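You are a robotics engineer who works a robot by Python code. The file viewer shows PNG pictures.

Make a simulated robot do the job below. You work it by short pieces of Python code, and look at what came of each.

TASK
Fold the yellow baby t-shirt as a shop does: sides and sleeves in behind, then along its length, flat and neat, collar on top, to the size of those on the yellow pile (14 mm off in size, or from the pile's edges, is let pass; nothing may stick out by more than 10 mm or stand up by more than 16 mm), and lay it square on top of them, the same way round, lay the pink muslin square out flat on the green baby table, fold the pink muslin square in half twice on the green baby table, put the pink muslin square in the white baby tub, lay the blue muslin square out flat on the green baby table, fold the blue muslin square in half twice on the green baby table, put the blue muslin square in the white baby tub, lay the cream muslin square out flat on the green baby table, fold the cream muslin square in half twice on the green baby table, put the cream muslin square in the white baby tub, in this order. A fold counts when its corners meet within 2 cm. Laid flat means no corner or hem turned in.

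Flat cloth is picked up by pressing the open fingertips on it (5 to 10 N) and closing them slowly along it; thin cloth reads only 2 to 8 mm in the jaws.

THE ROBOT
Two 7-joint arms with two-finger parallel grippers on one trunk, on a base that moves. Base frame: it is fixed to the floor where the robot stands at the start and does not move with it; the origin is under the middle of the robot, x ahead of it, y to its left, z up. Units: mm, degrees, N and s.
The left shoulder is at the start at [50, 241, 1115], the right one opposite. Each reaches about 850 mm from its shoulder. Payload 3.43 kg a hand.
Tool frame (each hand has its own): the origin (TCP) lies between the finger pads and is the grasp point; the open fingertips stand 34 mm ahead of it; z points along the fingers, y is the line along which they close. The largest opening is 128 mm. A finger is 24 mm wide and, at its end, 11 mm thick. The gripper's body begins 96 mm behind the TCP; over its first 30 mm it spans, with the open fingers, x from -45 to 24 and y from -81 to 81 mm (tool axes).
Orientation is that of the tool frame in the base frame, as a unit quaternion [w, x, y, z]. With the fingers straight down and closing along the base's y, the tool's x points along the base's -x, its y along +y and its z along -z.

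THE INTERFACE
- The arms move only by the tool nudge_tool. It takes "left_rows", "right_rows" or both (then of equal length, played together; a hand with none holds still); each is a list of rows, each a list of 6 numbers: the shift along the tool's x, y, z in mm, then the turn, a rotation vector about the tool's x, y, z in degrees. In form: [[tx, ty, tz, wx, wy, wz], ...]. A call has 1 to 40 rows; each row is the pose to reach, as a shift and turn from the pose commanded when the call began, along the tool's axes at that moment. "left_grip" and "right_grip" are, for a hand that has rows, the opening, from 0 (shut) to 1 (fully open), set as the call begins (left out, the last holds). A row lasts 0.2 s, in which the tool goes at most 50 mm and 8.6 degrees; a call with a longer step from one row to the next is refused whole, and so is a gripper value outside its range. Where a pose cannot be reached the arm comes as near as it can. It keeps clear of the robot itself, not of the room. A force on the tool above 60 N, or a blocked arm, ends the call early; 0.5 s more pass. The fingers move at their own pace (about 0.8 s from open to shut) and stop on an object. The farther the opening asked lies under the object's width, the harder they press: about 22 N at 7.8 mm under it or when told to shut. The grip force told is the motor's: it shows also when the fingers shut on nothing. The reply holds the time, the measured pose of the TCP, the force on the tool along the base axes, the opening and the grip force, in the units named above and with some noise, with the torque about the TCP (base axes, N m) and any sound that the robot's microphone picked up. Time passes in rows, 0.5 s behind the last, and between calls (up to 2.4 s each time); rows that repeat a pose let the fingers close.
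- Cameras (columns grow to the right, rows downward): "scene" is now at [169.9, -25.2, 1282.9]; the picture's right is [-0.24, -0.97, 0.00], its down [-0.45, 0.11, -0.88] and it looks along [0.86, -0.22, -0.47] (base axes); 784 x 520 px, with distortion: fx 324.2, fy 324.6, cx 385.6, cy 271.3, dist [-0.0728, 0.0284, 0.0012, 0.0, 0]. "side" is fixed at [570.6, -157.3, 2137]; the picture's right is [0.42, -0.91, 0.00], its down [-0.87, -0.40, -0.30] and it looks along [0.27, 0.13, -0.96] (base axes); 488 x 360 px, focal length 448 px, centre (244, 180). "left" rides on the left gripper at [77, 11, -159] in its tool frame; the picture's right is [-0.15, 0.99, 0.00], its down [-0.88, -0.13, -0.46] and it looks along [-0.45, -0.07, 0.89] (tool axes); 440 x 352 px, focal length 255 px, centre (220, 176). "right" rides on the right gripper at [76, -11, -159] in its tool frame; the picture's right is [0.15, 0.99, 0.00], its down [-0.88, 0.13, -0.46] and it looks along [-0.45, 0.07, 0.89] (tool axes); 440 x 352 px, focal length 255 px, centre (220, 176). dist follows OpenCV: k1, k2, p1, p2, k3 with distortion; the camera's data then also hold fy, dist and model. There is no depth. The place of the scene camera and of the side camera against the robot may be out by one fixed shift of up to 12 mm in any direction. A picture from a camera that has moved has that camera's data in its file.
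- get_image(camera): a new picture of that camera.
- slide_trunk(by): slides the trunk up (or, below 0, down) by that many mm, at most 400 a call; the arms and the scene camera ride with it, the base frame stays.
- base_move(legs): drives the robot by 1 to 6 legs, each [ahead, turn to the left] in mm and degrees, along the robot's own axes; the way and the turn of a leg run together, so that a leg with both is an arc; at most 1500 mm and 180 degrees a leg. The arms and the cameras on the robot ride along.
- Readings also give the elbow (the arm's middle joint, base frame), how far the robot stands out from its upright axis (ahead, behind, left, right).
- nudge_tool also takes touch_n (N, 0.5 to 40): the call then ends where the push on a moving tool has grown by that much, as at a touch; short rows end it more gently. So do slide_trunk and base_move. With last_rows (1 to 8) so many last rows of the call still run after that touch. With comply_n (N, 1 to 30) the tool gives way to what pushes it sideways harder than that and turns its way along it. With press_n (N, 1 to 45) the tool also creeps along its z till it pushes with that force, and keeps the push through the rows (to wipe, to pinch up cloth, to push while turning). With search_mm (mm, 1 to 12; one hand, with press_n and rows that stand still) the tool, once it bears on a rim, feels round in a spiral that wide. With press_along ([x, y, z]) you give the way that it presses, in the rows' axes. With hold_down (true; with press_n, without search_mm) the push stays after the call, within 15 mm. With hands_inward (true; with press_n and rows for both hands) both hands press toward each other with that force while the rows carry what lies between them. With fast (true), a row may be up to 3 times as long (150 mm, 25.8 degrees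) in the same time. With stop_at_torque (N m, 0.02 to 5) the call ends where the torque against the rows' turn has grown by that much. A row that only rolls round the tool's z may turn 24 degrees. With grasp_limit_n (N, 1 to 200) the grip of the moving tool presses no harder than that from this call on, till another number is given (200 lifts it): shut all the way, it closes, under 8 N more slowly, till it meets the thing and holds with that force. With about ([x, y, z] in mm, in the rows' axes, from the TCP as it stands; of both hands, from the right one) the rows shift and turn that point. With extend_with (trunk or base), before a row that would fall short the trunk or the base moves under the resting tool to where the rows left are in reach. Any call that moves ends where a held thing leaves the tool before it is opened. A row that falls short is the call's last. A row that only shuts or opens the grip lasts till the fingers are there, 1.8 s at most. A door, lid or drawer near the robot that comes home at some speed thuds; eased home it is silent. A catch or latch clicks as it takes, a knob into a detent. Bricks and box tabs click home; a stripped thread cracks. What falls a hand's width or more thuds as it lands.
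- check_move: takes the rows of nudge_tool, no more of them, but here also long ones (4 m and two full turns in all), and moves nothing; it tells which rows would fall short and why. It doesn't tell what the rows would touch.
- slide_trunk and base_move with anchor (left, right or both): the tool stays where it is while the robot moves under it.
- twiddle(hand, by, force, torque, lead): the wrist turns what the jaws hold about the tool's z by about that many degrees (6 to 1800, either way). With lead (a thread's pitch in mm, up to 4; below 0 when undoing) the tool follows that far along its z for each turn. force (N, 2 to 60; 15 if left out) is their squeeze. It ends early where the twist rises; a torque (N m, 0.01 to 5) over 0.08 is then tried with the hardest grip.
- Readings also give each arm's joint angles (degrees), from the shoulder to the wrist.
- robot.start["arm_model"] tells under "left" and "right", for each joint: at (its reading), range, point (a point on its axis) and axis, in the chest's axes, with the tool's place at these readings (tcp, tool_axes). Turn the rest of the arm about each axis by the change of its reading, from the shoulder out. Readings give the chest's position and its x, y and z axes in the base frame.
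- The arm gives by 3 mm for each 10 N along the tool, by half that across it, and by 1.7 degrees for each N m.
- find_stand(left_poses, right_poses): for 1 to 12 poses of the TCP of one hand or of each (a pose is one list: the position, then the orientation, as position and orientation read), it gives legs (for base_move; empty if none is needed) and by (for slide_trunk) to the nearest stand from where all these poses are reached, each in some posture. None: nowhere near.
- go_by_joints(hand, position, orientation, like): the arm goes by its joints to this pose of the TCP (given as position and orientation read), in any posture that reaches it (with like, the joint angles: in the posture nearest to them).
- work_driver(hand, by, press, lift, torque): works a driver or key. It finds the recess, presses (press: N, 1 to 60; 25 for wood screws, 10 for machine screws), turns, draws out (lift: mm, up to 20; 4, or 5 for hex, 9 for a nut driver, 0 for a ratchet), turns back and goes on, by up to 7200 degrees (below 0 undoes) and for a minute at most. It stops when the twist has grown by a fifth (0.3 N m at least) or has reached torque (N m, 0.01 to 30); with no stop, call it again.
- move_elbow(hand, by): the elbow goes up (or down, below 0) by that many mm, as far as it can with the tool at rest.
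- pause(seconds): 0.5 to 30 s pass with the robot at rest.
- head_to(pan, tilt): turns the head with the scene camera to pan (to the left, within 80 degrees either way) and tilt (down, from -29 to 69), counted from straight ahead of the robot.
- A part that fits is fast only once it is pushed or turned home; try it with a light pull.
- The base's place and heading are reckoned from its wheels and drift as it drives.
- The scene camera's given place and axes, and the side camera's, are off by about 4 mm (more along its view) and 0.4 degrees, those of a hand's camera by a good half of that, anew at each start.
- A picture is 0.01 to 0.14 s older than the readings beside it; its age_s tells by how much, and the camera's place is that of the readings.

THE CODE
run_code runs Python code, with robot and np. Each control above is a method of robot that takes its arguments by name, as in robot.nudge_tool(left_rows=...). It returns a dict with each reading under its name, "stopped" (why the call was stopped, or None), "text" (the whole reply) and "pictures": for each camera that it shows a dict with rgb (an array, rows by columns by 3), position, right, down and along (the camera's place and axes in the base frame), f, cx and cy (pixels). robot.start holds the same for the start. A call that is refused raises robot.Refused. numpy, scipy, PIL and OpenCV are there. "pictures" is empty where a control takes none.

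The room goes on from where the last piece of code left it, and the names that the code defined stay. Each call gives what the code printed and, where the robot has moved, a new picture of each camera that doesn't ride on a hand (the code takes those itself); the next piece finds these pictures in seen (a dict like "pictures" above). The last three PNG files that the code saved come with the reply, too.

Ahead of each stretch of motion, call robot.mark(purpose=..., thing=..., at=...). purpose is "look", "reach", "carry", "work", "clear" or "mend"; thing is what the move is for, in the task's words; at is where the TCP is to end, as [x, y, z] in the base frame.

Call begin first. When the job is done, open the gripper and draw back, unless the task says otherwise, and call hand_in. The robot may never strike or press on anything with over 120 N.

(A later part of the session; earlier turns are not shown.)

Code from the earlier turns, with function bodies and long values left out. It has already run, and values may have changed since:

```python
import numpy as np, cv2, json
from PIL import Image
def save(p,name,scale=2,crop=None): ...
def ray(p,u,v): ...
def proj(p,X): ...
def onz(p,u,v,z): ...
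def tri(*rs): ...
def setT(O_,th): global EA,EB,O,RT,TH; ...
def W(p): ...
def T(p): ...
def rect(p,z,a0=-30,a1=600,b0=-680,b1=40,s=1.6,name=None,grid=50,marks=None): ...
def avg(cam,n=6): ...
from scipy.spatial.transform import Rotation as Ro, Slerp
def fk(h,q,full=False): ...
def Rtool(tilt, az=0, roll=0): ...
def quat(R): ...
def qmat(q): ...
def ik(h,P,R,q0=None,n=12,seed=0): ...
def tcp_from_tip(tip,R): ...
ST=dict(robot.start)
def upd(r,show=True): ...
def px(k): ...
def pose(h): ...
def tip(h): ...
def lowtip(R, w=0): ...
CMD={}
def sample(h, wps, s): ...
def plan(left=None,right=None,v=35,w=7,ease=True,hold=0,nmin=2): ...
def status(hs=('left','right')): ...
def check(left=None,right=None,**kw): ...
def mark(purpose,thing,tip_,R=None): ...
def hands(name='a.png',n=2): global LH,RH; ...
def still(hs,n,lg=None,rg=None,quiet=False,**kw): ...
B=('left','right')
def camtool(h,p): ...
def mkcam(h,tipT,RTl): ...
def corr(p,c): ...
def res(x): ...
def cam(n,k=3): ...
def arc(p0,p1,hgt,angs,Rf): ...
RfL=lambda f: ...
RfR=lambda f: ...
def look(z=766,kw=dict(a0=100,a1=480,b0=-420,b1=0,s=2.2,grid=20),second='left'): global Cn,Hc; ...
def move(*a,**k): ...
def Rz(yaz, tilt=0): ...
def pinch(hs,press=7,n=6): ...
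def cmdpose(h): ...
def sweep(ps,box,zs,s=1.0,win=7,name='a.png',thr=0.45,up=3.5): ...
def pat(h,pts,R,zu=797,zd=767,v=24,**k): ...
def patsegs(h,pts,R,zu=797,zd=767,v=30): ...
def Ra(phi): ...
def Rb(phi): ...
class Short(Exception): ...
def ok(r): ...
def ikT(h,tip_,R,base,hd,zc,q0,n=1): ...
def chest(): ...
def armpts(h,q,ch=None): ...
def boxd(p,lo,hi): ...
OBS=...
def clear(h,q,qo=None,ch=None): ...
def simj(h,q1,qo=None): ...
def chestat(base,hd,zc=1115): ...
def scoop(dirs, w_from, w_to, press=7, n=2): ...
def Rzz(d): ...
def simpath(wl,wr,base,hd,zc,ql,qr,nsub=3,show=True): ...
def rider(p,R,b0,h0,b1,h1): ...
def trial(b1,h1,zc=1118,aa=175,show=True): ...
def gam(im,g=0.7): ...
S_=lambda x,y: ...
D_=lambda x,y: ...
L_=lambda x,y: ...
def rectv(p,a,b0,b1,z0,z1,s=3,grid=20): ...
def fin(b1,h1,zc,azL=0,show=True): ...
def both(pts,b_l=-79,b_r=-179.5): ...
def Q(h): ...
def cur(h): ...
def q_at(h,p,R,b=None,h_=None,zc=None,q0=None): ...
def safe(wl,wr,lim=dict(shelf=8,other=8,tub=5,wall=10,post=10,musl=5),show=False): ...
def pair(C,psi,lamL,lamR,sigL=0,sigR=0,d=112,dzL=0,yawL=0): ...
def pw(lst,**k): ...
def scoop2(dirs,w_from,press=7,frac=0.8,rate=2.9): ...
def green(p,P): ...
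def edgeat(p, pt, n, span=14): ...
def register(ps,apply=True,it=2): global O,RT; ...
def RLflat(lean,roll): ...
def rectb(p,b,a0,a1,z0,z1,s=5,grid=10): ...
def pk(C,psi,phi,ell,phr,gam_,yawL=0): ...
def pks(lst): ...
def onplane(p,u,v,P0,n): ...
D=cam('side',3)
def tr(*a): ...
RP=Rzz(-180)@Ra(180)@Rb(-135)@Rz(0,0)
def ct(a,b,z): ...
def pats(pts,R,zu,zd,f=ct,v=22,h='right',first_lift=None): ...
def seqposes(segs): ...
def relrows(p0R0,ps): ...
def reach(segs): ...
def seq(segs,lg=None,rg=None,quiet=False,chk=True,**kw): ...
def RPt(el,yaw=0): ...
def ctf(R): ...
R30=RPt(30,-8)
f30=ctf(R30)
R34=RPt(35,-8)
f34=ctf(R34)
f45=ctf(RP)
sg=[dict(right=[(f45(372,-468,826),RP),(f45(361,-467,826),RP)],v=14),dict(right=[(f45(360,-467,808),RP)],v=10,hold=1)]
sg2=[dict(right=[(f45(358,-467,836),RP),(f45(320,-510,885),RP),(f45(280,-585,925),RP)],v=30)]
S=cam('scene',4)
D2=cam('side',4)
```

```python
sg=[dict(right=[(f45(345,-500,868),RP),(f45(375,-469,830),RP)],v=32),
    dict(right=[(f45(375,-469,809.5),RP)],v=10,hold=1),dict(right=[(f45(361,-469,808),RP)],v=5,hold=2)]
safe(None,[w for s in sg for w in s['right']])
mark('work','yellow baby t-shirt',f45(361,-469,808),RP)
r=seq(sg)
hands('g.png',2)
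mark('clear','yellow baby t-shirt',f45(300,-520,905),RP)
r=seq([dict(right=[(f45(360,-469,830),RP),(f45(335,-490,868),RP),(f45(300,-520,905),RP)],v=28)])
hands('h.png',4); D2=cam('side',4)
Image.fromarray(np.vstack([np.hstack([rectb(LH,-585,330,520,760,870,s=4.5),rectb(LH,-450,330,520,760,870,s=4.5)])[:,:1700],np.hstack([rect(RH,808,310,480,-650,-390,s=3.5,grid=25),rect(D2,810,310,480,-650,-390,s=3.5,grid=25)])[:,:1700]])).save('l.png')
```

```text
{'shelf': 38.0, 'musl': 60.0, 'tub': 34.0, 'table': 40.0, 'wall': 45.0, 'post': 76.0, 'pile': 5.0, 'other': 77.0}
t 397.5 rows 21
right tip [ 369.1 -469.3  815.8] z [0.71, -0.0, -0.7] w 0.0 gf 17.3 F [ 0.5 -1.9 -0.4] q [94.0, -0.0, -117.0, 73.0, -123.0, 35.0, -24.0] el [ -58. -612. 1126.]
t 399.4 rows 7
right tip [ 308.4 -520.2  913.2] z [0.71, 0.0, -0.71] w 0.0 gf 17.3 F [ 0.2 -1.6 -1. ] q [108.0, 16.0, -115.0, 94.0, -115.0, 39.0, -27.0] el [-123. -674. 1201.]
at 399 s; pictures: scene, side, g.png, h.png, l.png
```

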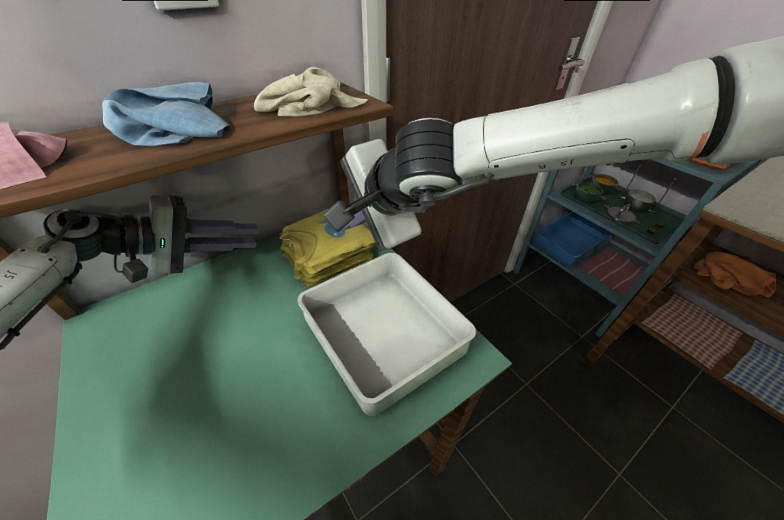

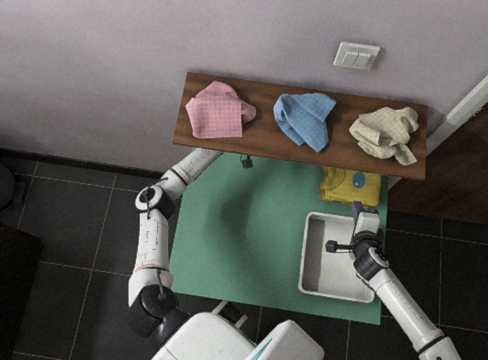

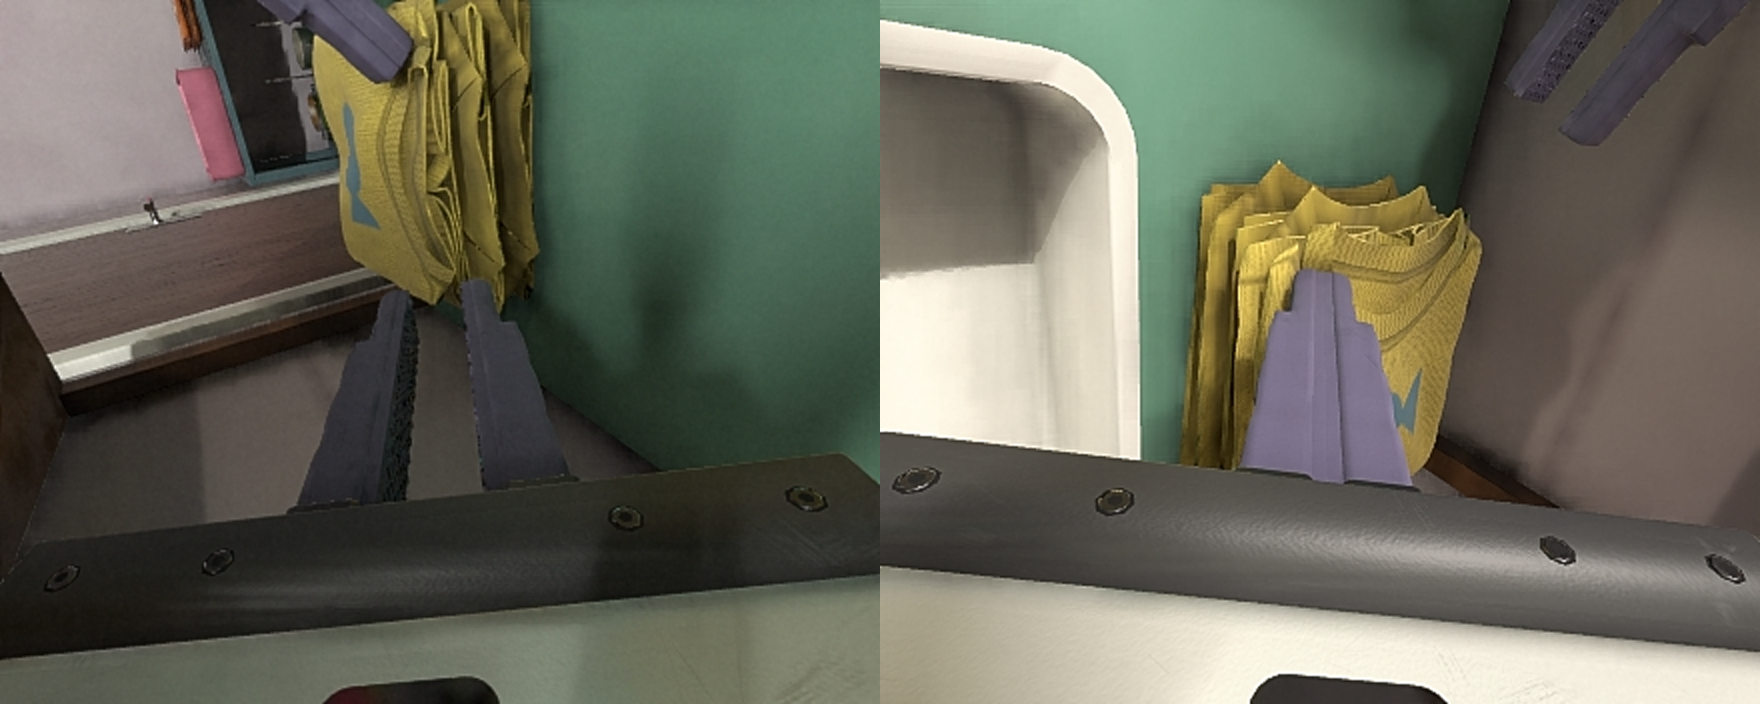

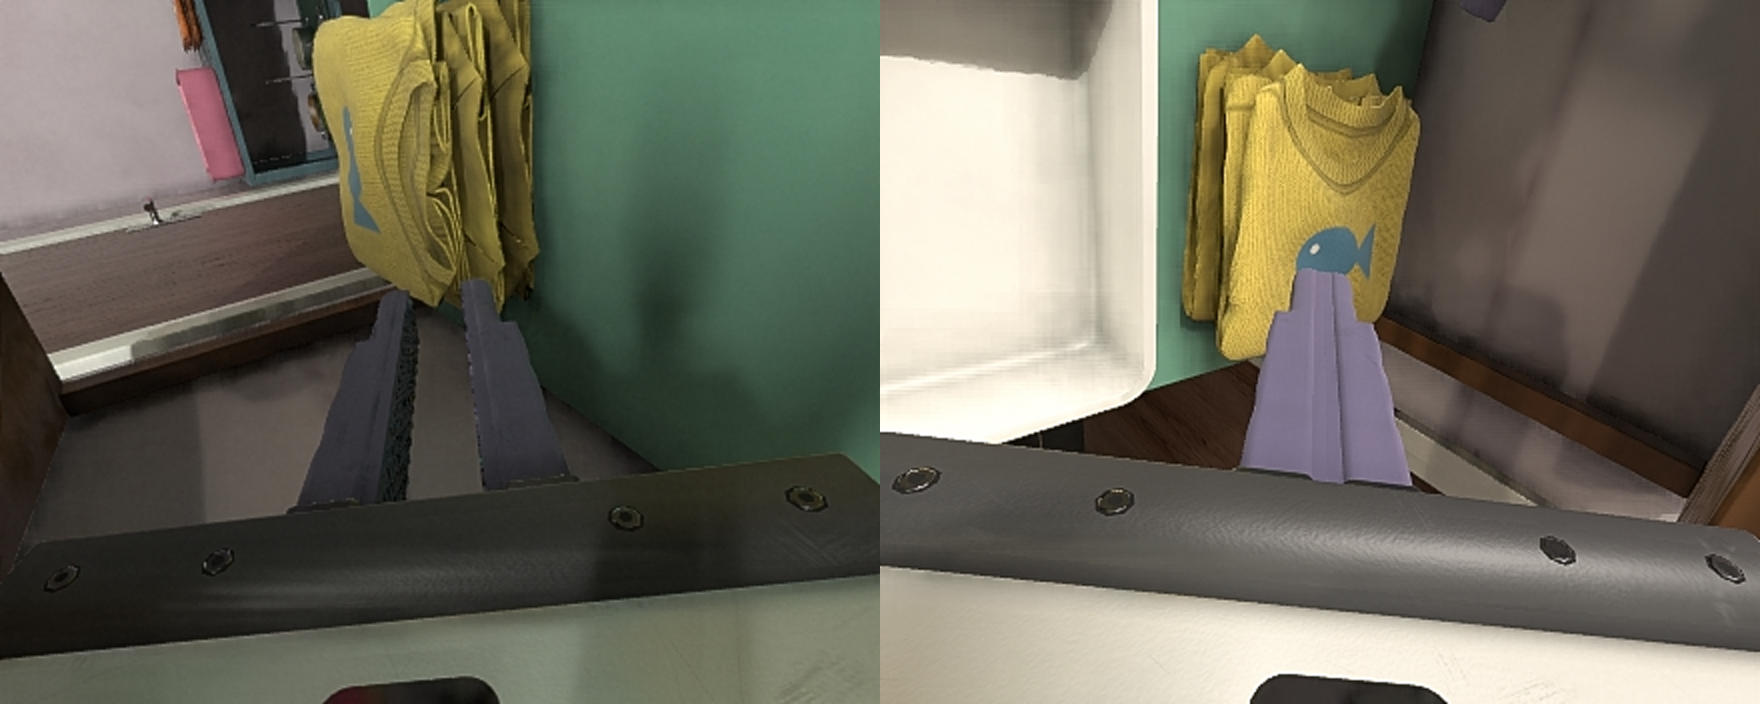

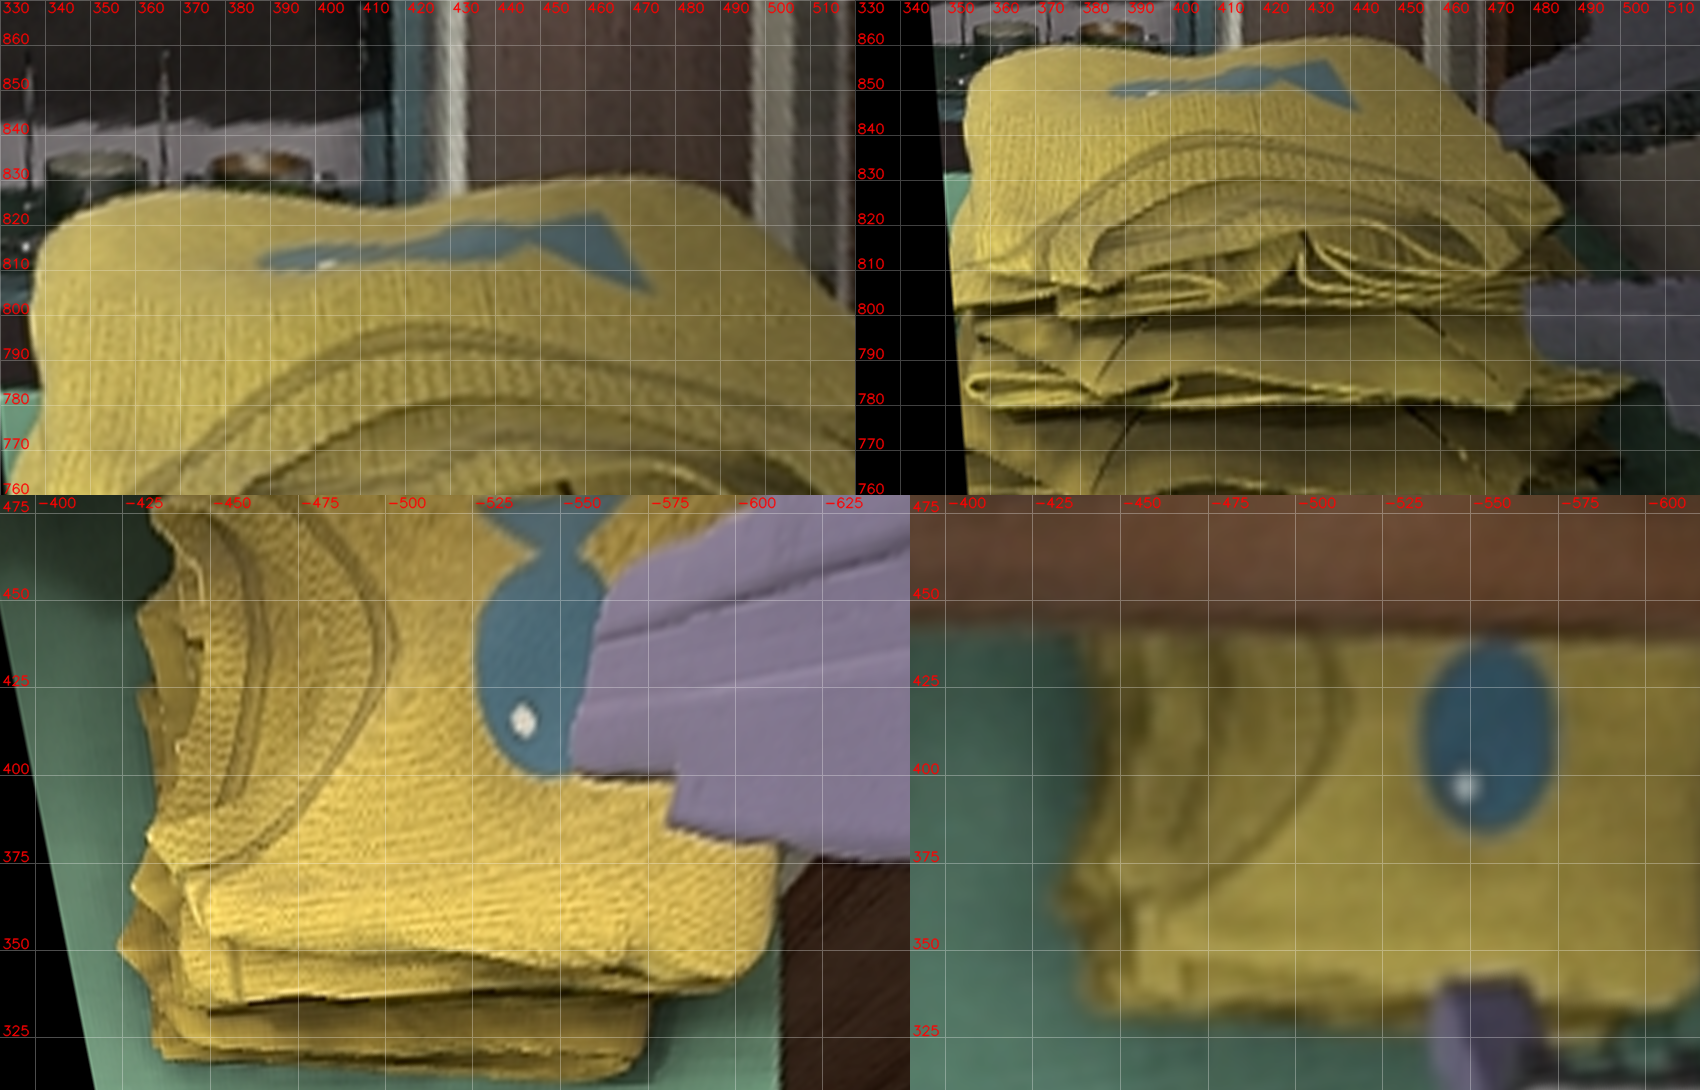

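```python
Dc=dict(D2); Dc['position']=np.array(D2['position'])+RT@np.array([6,10,0.])
rect(Dc,1078,340,570,-660,0,s=2.6,grid=50,name='m.png')
c_,A_=chest(); b0=(c_[0],c_[1]); h0=np.degrees(np.arctan2(A_[1,0],A_[0,0])); print(b0,h0,c_[2])
b1=(b0[0]-60*np.cos(np.radians(h0)),b0[1]-60*np.sin(np.radians(h0))); print(b1)
def Rd(az,down,roll=0):
    # fingers toward azimuth az, pitched down; roll 0: camera up, closing axis level
    return Rzz(az)@Rb(90-down)@Rz(270,0)@Rzz(roll)
print(Rd(0,0).round(2))
Lp=(np.array([110,-20,960.]),Rd(-45,25)); Rp=(np.array([290,-280,1160.]),Rb(25)@Rz(-90,0))
Lq=rider(*Lp,b1,0,b0,h0); Rq=rider(*Rp,b1,0,b0,h0)
Lq=(Lq[0]-[0,0,90],Lq[1]); Rq=(Rq[0]-[0,0,90],Rq[1]); print(Lq[0],Rq[0])
def mid(A,Bp,t,p): return (np.array(p,float),A[1]@Ro.from_rotvec(Ro.from_matrix(A[1].T@Bp[1]).as_rotvec()*t).as_matrix())
wl=[mid(cur('left'),Lq,.15,(340,-345,860)),Lq]; wr=[mid(cur('right'),Rq,.4,(255,-580,975)),Rq]
safe(wl,wr,show=True); print(reach([dict(left=wl,right=wr,v=42,w=8)]))
print({k:v for k,v in ST.items() if 'stand' in k or 'out' in k})
```

```text
(np.float64(-229.91458001862185), np.float64(-227.00310247807155)) -34.46417201314355 1116.0999999999995
(np.float64(-279.38339265138256), np.float64(-193.0496552789312))
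[[ 0. -0.  1.]
 [-0. -1.  0.]
 [ 1. -0. -0.]]
[ 189.1 -304.7  870. ] [ 190.3 -620.9 1070. ]
0 0.0 e 0.0 0.0 [  41   39  -23   62  -77   63 -159] [  96   19 -100   93 -120   50  -35] [39, 61, 72, 65, 45, 75, 54, 178]
0 1.0 e 0.0 0.0 [   9   52   -7  102  -79   52 -129] [ 104   25  -96  101 -115   68   11] [29, 58, 65, 78, 167, 155, 104, 235]
1 1.0 e 0.0 0.0 [  1  98 -42 142 -53 -12 -61] [122  22 -99  85 -83  85  62] [139, 164, 94, 97, 320, 316, 202, 340]
{'shelf': 29.0, 'musl': 53.0, 'tub': 65.0, 'table': 65.0, 'wall': 45.0, 'post': 75.0, 'pile': 54.0, 'other': 178.0}
(19, 'every row is in reach')
{'stands out': [680.0, 280.0, 520.0, 370.0], "left joints allow a turn about the tool's z of": [10.0, -360.0], "right joints allow a turn about the tool's z of": [250.0, -180.0], 'left hand out of reach, approached as far as the arm can': "row 2 (row 2: the arm would meet the robot's body; short by 10.0 mm and 0.0 degrees)", 'right hand out of reach, approached as far as the arm can': 'row 25 (row 25: the arm is stretched; short by 14.0 mm and 0.0 degrees)'}
at 399 s; pictures: scene, side, m.png
```

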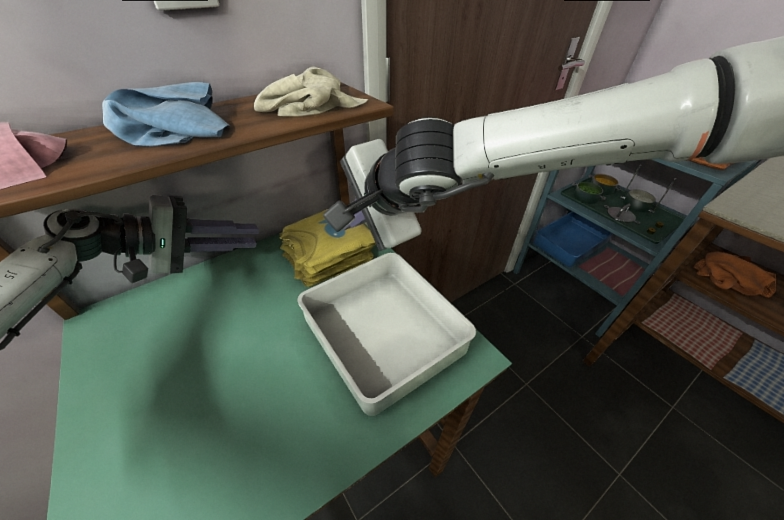

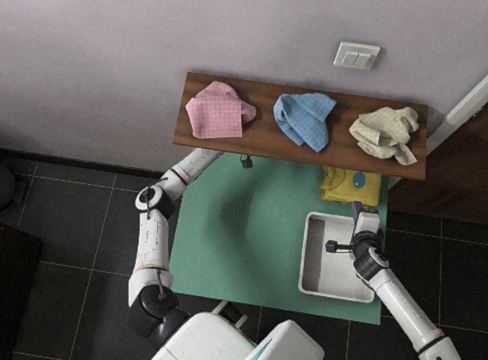

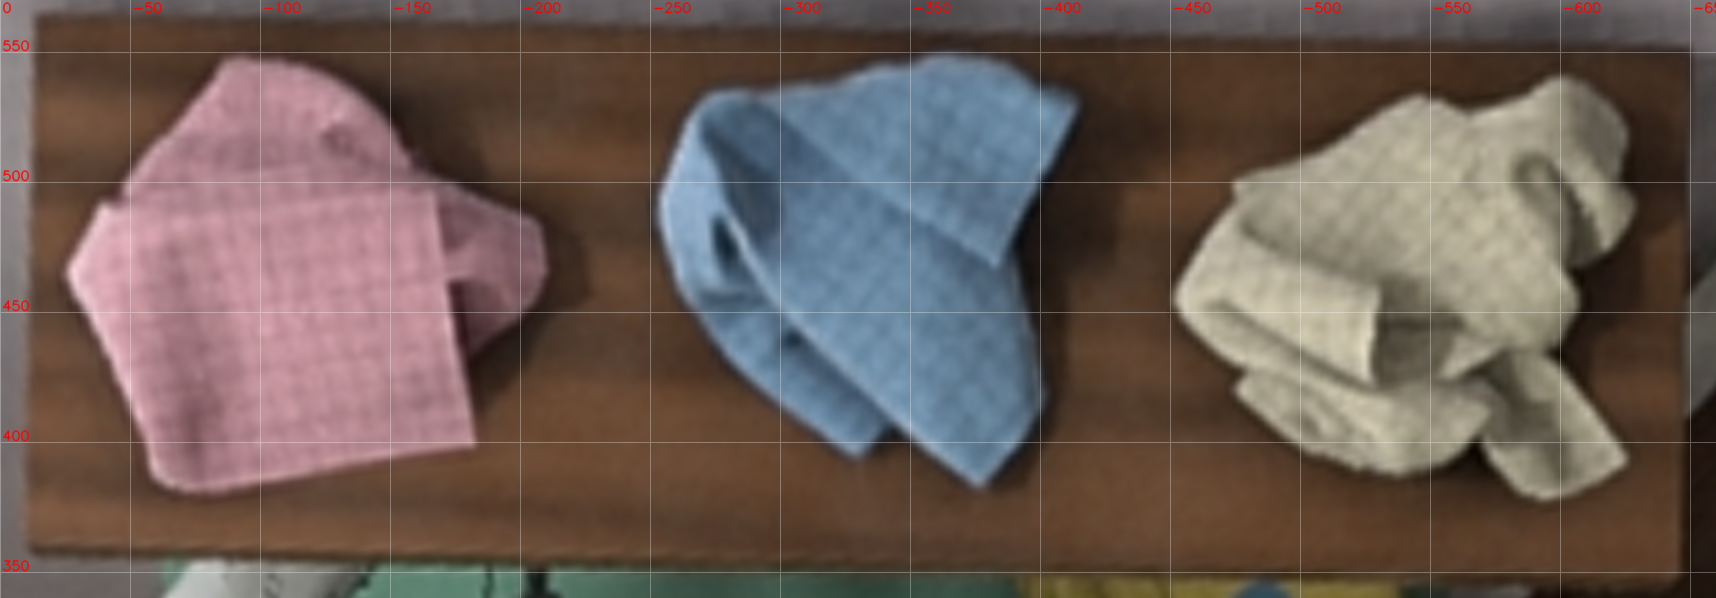

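```python
Lp=(np.array([205,-20,950.]),Rd(-45,35))
Lq=rider(*Lp,b1,0,b0,h0); Lq=(Lq[0]-[0,0,90],Lq[1]); print(Lq[0])
wl=[mid(cur('left'),Lq,.1,(350,-345,858)),Lq]
safe(wl,wr,show=True)
mark('clear','yellow baby t-shirt',*Lq)
r=seq([dict(left=wl,right=wr,v=42,w=8)],lg=36,rg=30)
print(clear('left',Q('left')),clear('right',Q('right')))
S=cam('scene',3); save(S,'s.png',7,(250,180,410,310))
```

```text
[ 267.4 -358.4  860. ]
0 0.0 e 0.0 0.0 [  41   39  -23   62  -77   63 -159] [  96   19 -100   93 -120   50  -35] [39, 61, 72, 65, 45, 75, 54, 178]
0 1.0 e 0.0 0.0 [  11   52   -9  100  -80   53 -133] [ 104   25  -96  101 -115   68   11] [25, 52, 72, 77, 159, 147, 103, 239]
1 1.0 e 0.0 0.0 [  19   70  -32  127 -112   37    0] [122  22 -99  85 -83  85  62] [72, 99, 43, 88, 239, 265, 114, 285]
{'shelf': 25.0, 'musl': 51.0, 'tub': 43.0, 'table': 65.0, 'wall': 45.0, 'post': 75.0, 'pile': 54.0, 'other': 178.0}
t 403.6 rows 19
left tip [ 267.7 -358.8  859.6] z [0.16, -0.8, -0.58] w 35.6 gf 0.1 F [-0.5  0.8  1.7] q [33.0, 75.0, -49.0, 127.0, -114.0, 31.0, 6.0] el [ 167.  151. 1043.]
right tip [ 190.2 -620.4 1070.6] z [0.35, -0.24, -0.91] w 30.0 gf 0.1 F [ 0.2 -0.2 -0.8] q [121.0, 23.0, -97.0, 85.0, -84.0, 86.0, 62.0] el [-173. -680. 1265.]
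{'shelf': 73.0, 'musl': 100.0, 'tub': 43.0, 'table': 88.0, 'wall': 240.0, 'post': 267.0, 'pile': 114.0, 'other': 283.0} {'shelf': 140.0, 'musl': 165.0, 'tub': 238.0, 'table': 303.0, 'wall': 337.0, 'post': 614.0, 'pile': 308.0, 'other': 283.0}
at 404 s; pictures: scene, side, s.png
```

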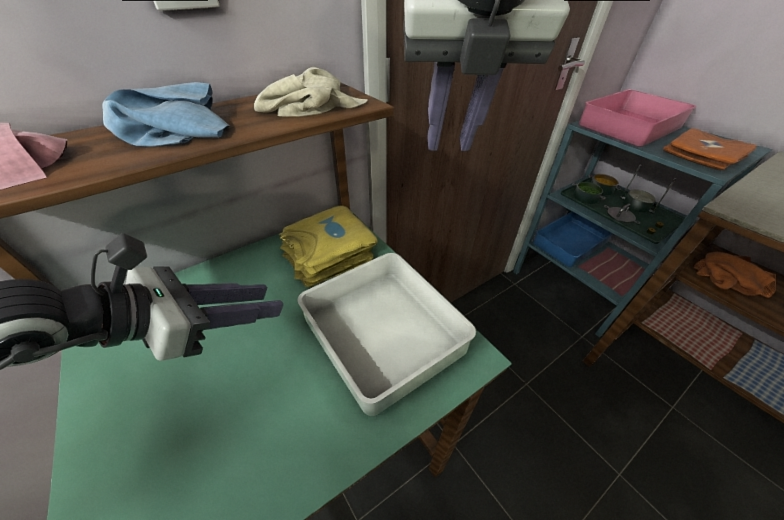

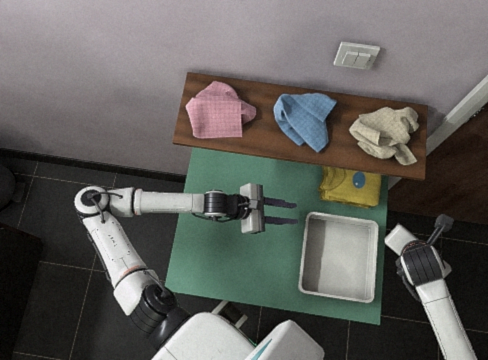

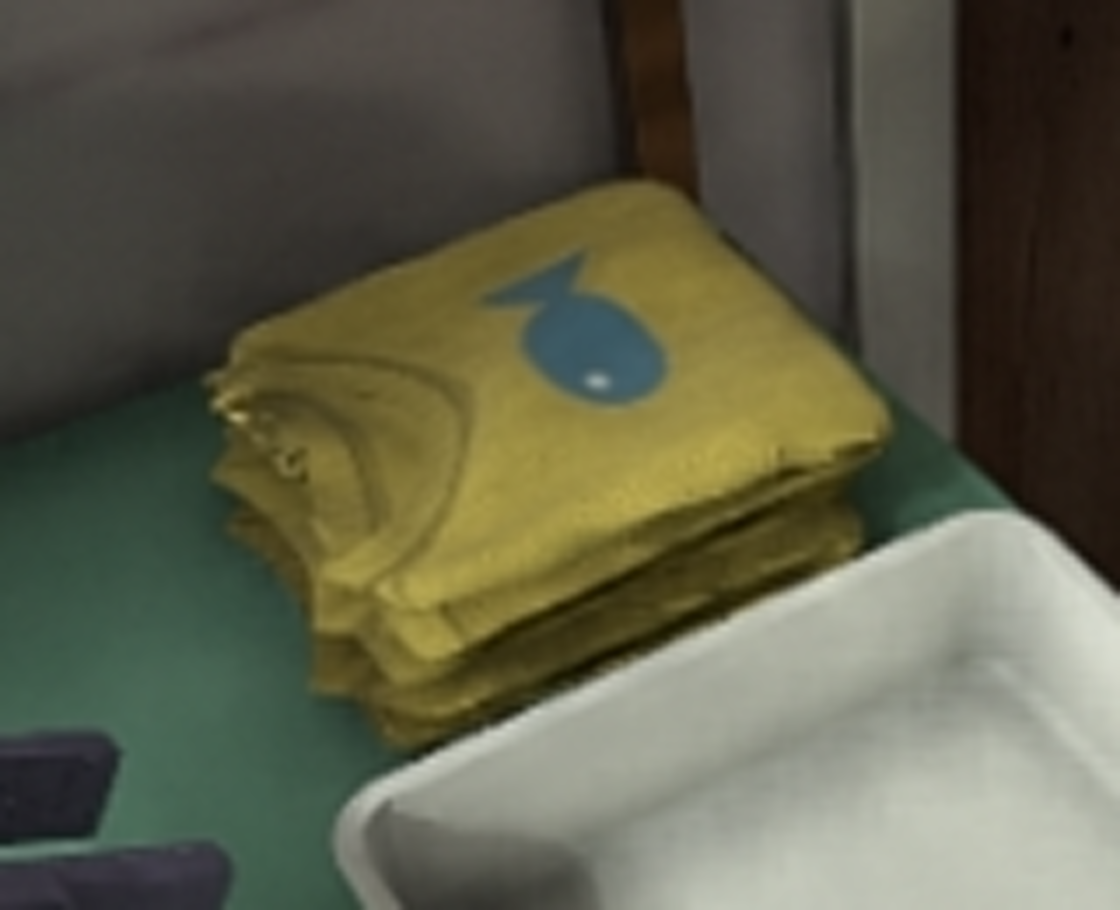

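```python
S_old=S
mark('reach','pink muslin square',*Rp)
r=upd(robot.slide_trunk(by=90)); print(r['text'][:200])
r=upd(robot.base_move(legs=[[-60,0],[0,34.4]])); print([l for l in r['text'].split('\n') if 'base' in l or 'bump' in l or 'stop' in l])
for h in B: CMD[h]=None
S=cam('scene',4); register([S])
c_,A_=chest(); base=(c_[0],c_[1]); hd=np.degrees(np.arctan2(A_[1,0],A_[0,0])); zc=c_[2]; print(base,hd,zc); status()
hands('h.png'); save(S,'s.png',2)
```

```text
t: 405.2
left_position: [890.5, -141.9, 968.4]
left_orientation: [0.235, 0.76, -0.46, 0.395]
left_ft_force: [0.0, -0.6, 0.2]
left_ft_torque: [0.04, 0.06, 0.05]
left_width: 35.6
left_grip_force: 0.0
le
[]
n 35 shift [-3.  -5.2] deg -0.3 res 0.18
n 35 shift [-0.  0.] deg -0.01 res 0.2
(np.float64(-278.3202030329082), np.float64(-189.14815079585034)) -0.3335563104650641 1205.6999999999996
left tip [207.4 -19.4 949.4] z [0.58, -0.58, -0.58] w 35.6 gf 0.1 F [-0.4  0.5  0.6] q [33.0, 75.0, -49.0, 127.0, -115.0, 31.0, 6.0] el [-161.  347. 1133.]
right tip [ 290.2 -279.  1159.9] z [0.42, -0.0, -0.91] w 30.0 gf 0.1 F [ 0.5 -0.8 -0.9] q [122.0, 22.0, -98.0, 85.0, -84.0, 85.0, 62.0] el [  21. -532. 1358.]
at 408 s; pictures: scene, side, h.png, s.png
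```

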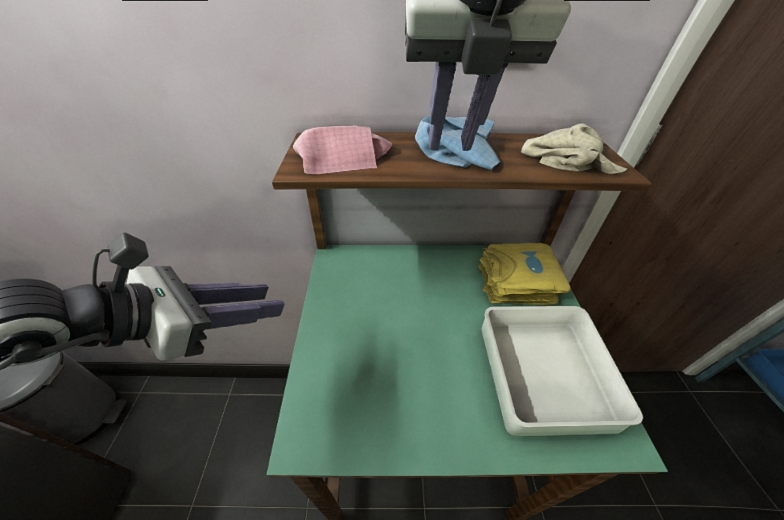

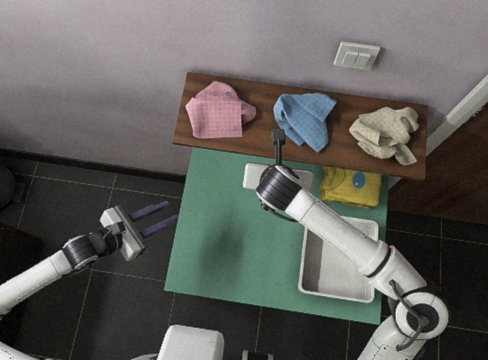

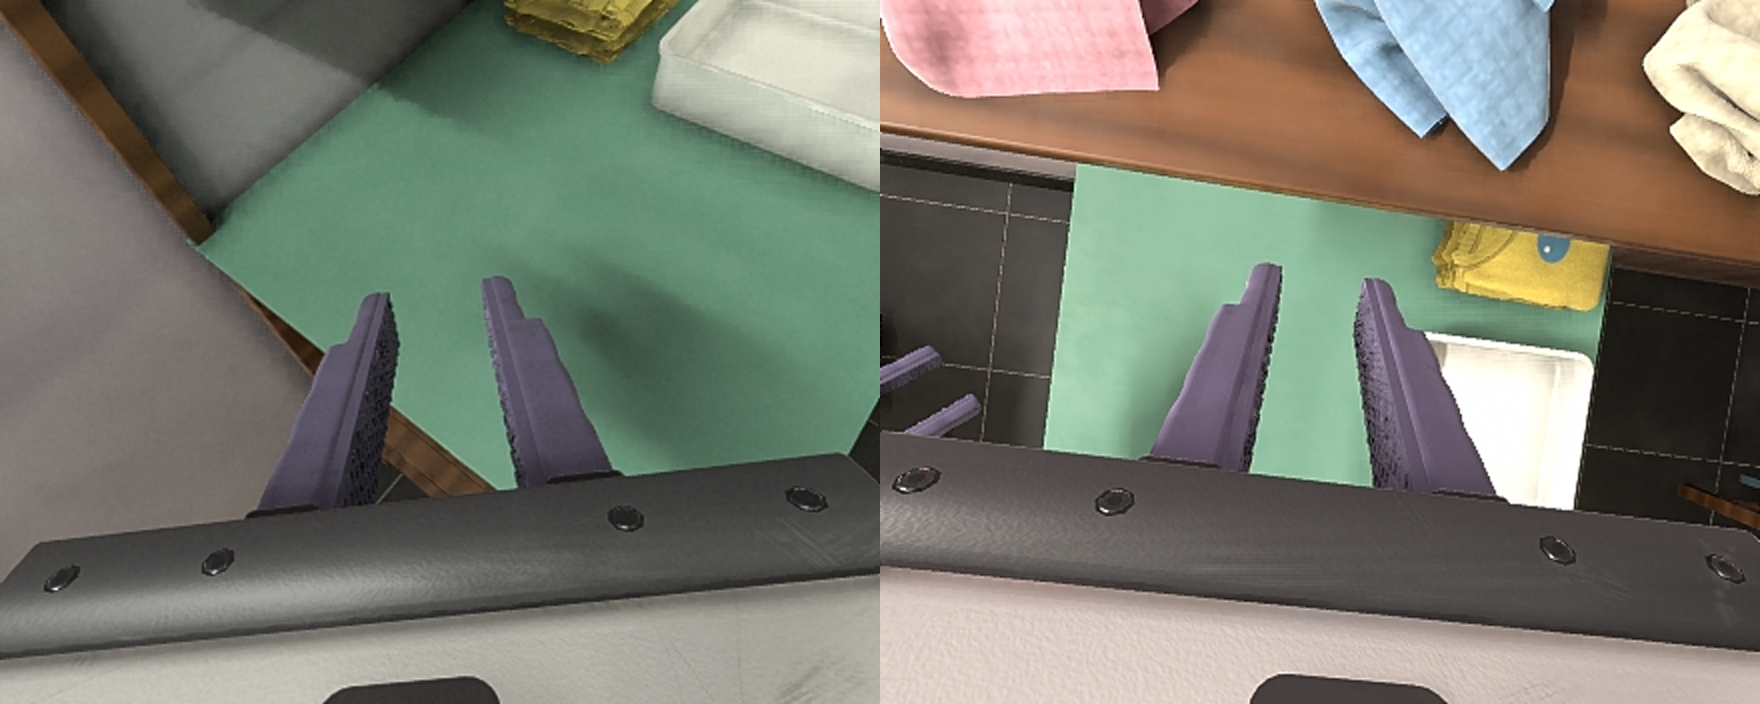

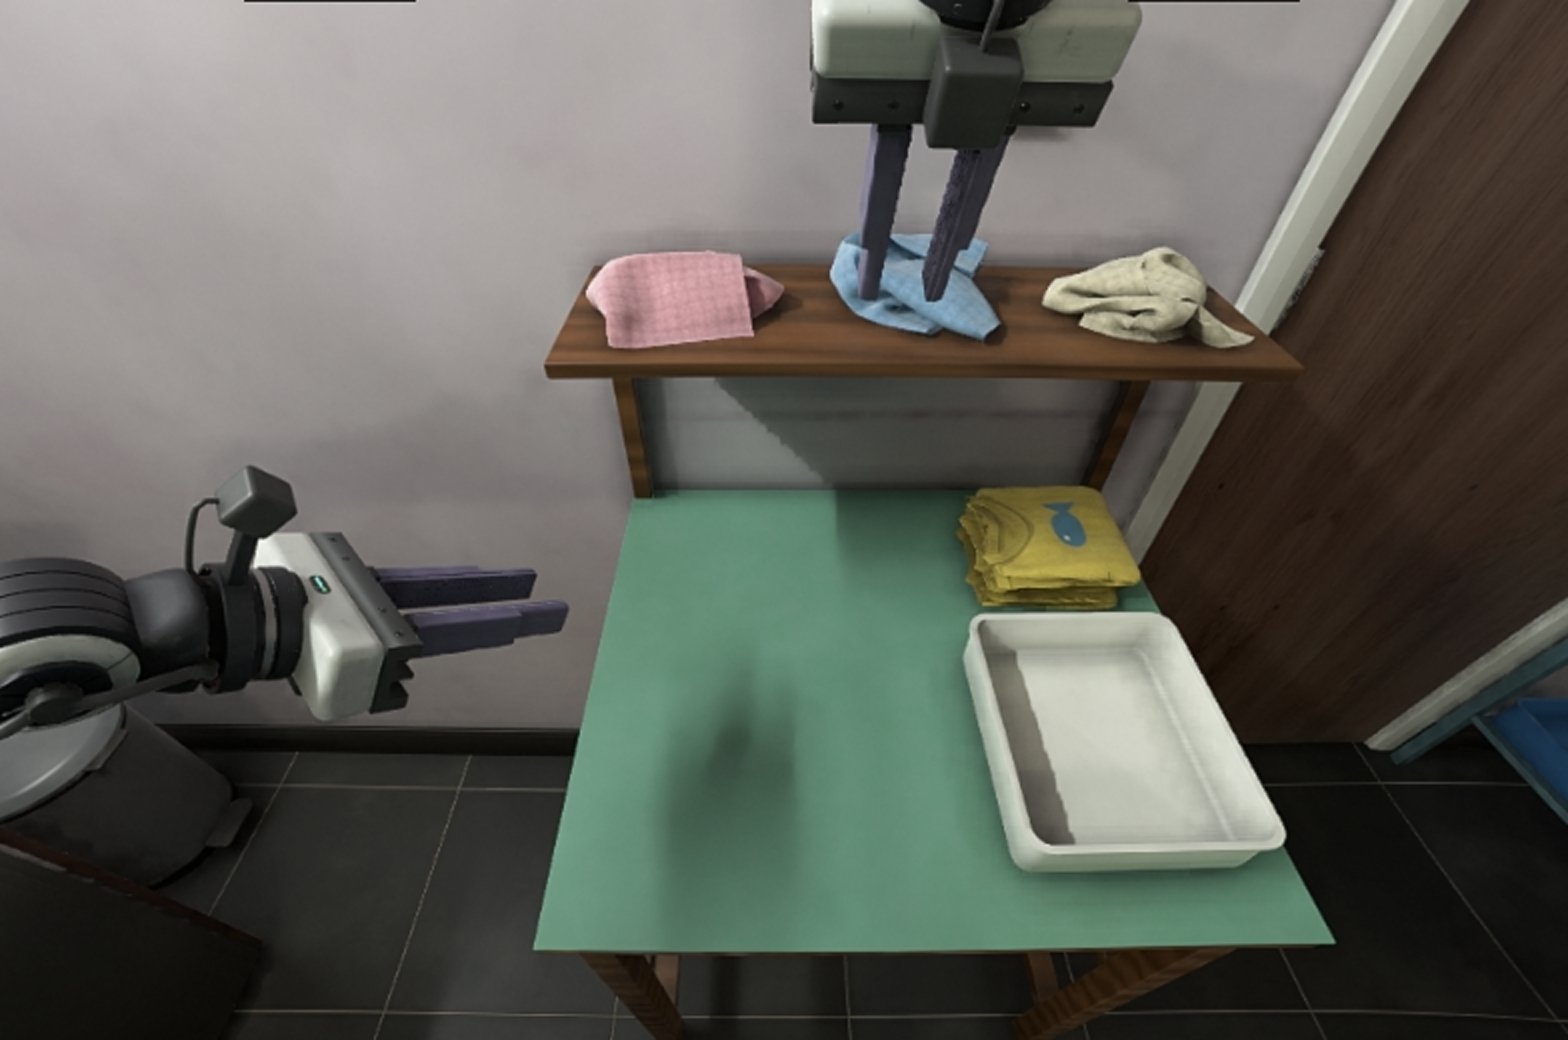

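```python
Image.fromarray(np.vstack([rectv(S,343,-630,-415,750,860,s=5),rectv(S_old,343,-630,-415,750,860,s=5)])).save('v.png')
print('pink corner',tr(ray(RH,(1158-880)/2,90/2),ray(S,753/2,336/2)))
print('blue corner',tr(ray(RH,(1503-880)/2,170/2),ray(S,985/2,341/2)))
print('blue corner2',tr(ray(RH,(1424-880)/2,137/2),ray(S,930/2,334/2)))
Image.fromarray(np.hstack([rect(RH,1072,350,470,-230,-100,s=6,grid=10),rect(S,1072,350,470,-230,-100,s=6,grid=10)])).save('p.png')
Sblue=S; RHblue=RH
save(S,'s.png',5,(280,110,640,190))
```

```text
pink corner (array([ 404.2, -178.7, 1069. ]), array([1.3, 1.3]))
blue corner (array([ 387.8, -379.7, 1073.4]), array([0.4, 0.4]))
blue corner2 (array([ 399.5, -332.4, 1073.3]), array([1.3, 1.3]))
at 408 s; pictures: v.png, p.png, s.png
```

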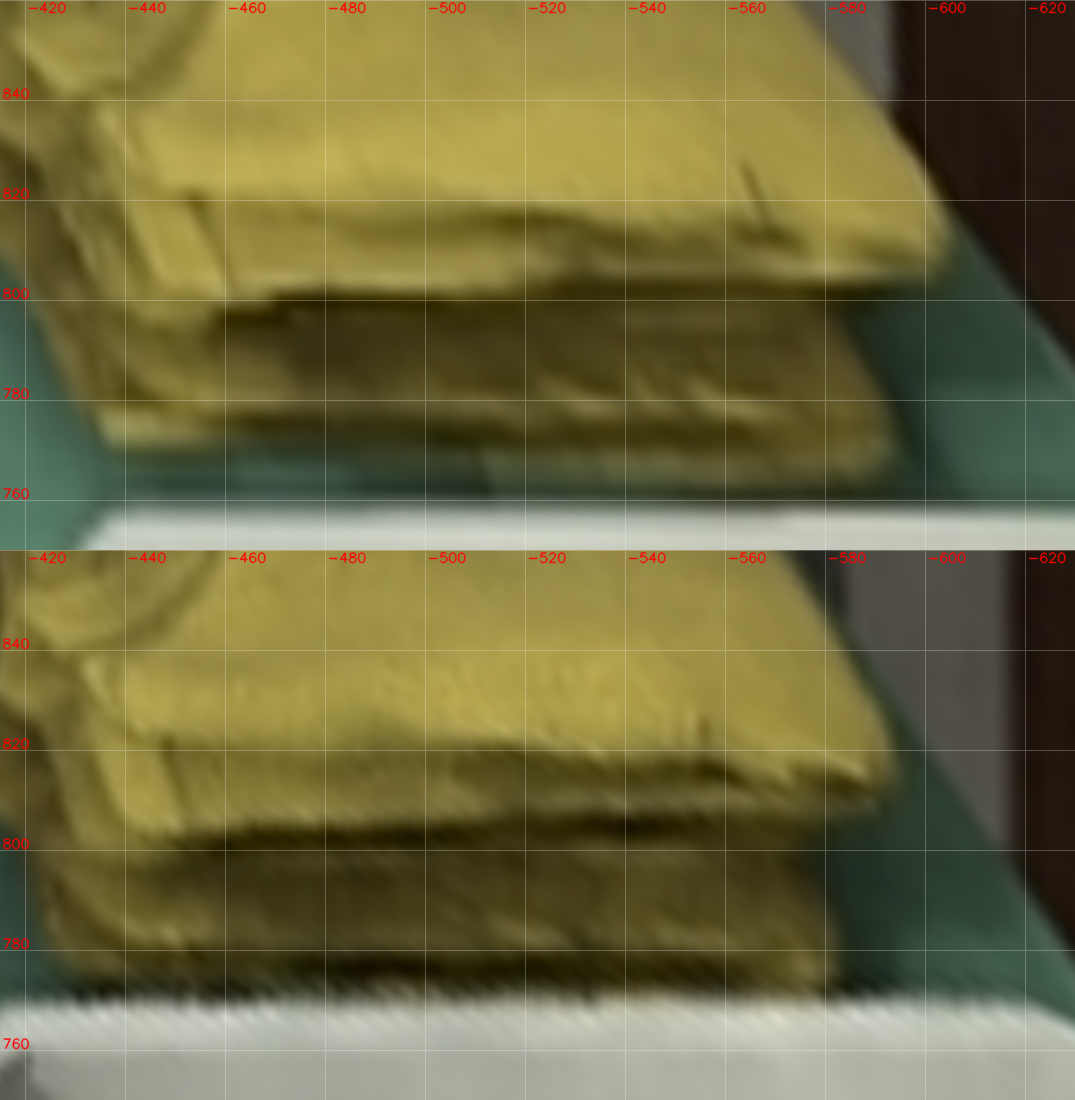

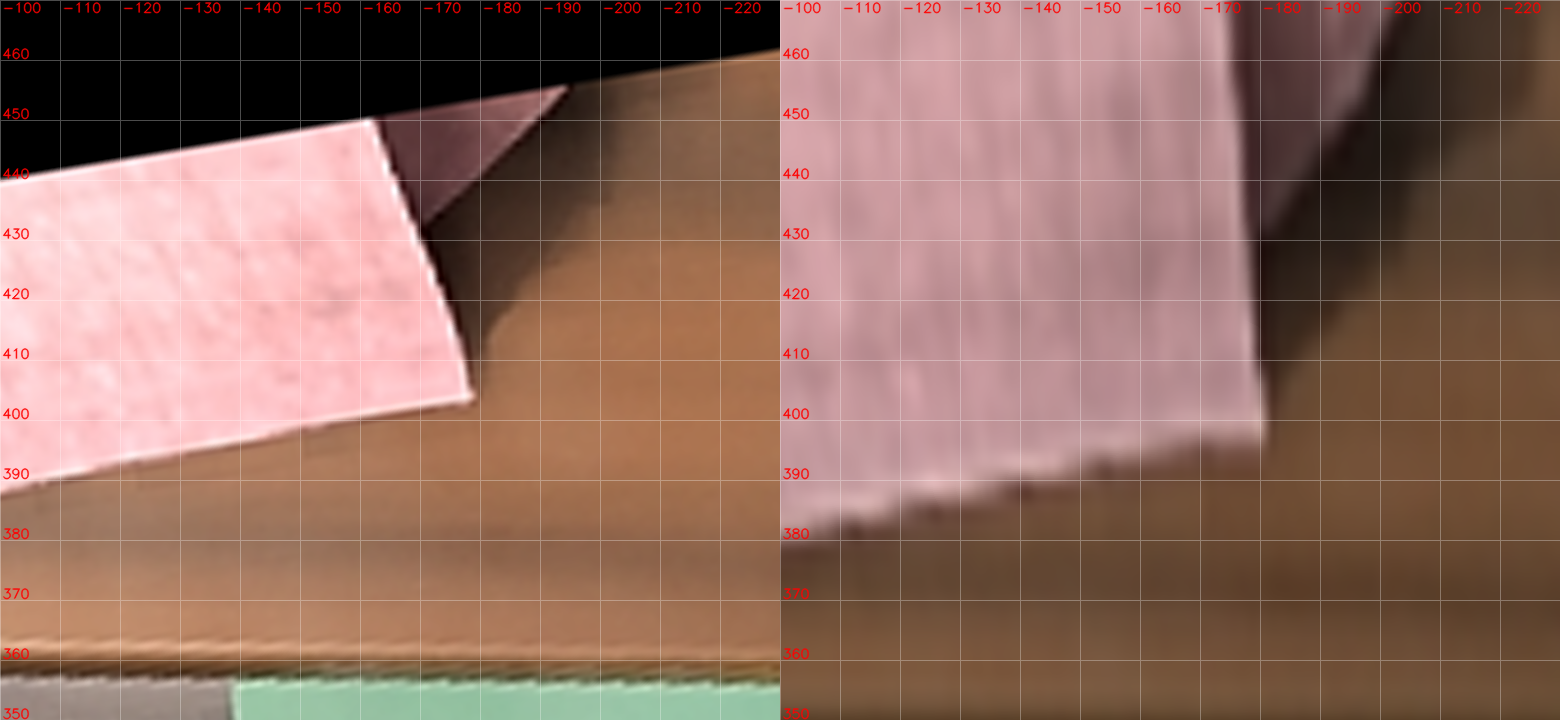

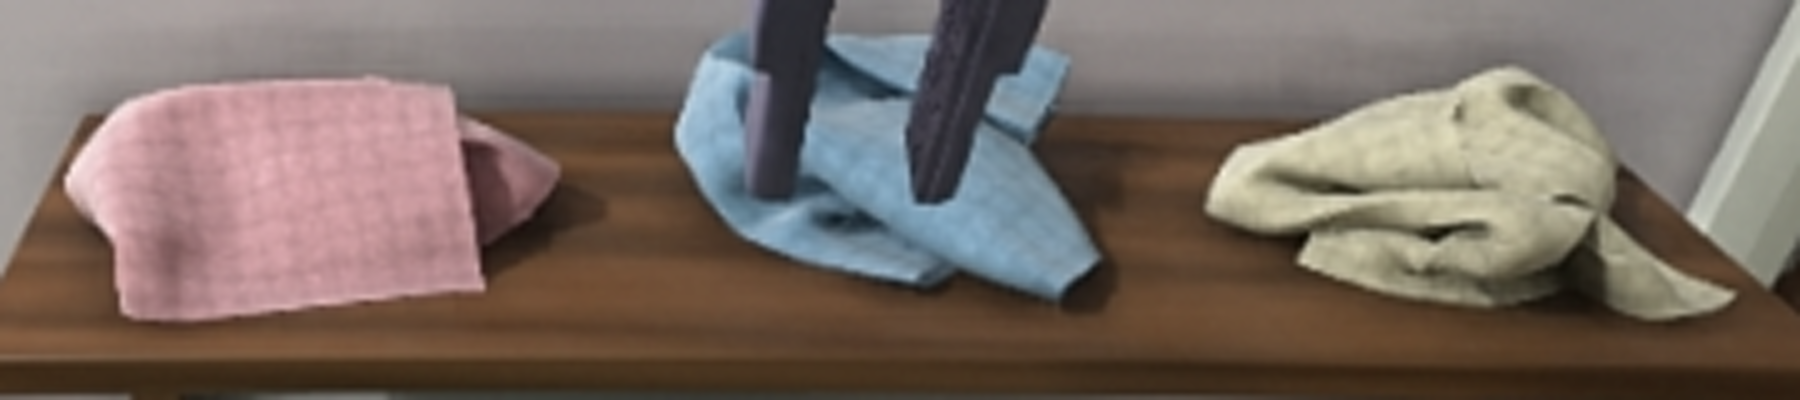

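```python
OBS0=dict(OBS); OBS['musl']=((385,-640,1070),(560,-255,1125)); OBS['pile']=((338,-612,762),(500,-428,832))
Rk=Rzz(10)@Rb(30)@Rz(-90,0); u=Rzz(10)@[1,0,0]; v=Rzz(10)@[0,1,0]
Pk=np.array([403,-179,1069.])+16.5*u+8*v+[0,0,7]
wr=[mid(cur('right'),(Pk,Rk),.7,(385,-195,1135)),(Pk+[-4,0,26],Rk)]
safe(None,wr,lim=dict(other=8,wall=10,musl=5))
mark('reach','pink muslin square',Pk,Rk)
r=seq([dict(right=wr,v=38)],rg=28)
RH=avg('right',3); S=cam('scene',2)
m=[Pk-10.4*u+14*v,Pk-10.4*u-14*v]
Image.fromarray(np.hstack([rect(RH,1071,350,470,-230,-100,s=6,grid=10,marks=m),cv2.resize(RH['rgb'],(900,720))])).save('p.png')
```

```text
{'shelf': 24.0, 'musl': 33.0, 'tub': 341.0, 'table': 177.0, 'wall': 127.0, 'post': 160.0, 'pile': 352.0, 'other': 245.0}
t 409.8 rows 7
right tip [ 414.  -168.  1101.6] z [0.49, 0.08, -0.87] w 27.0 gf 0.0 F [ 0.1 -1.1 -0.5] q [108.0, -3.0, -99.0, 45.0, -89.0, 72.0, 39.0] el [  65. -396. 1298.]
at 410 s; pictures: scene, side, p.png
```

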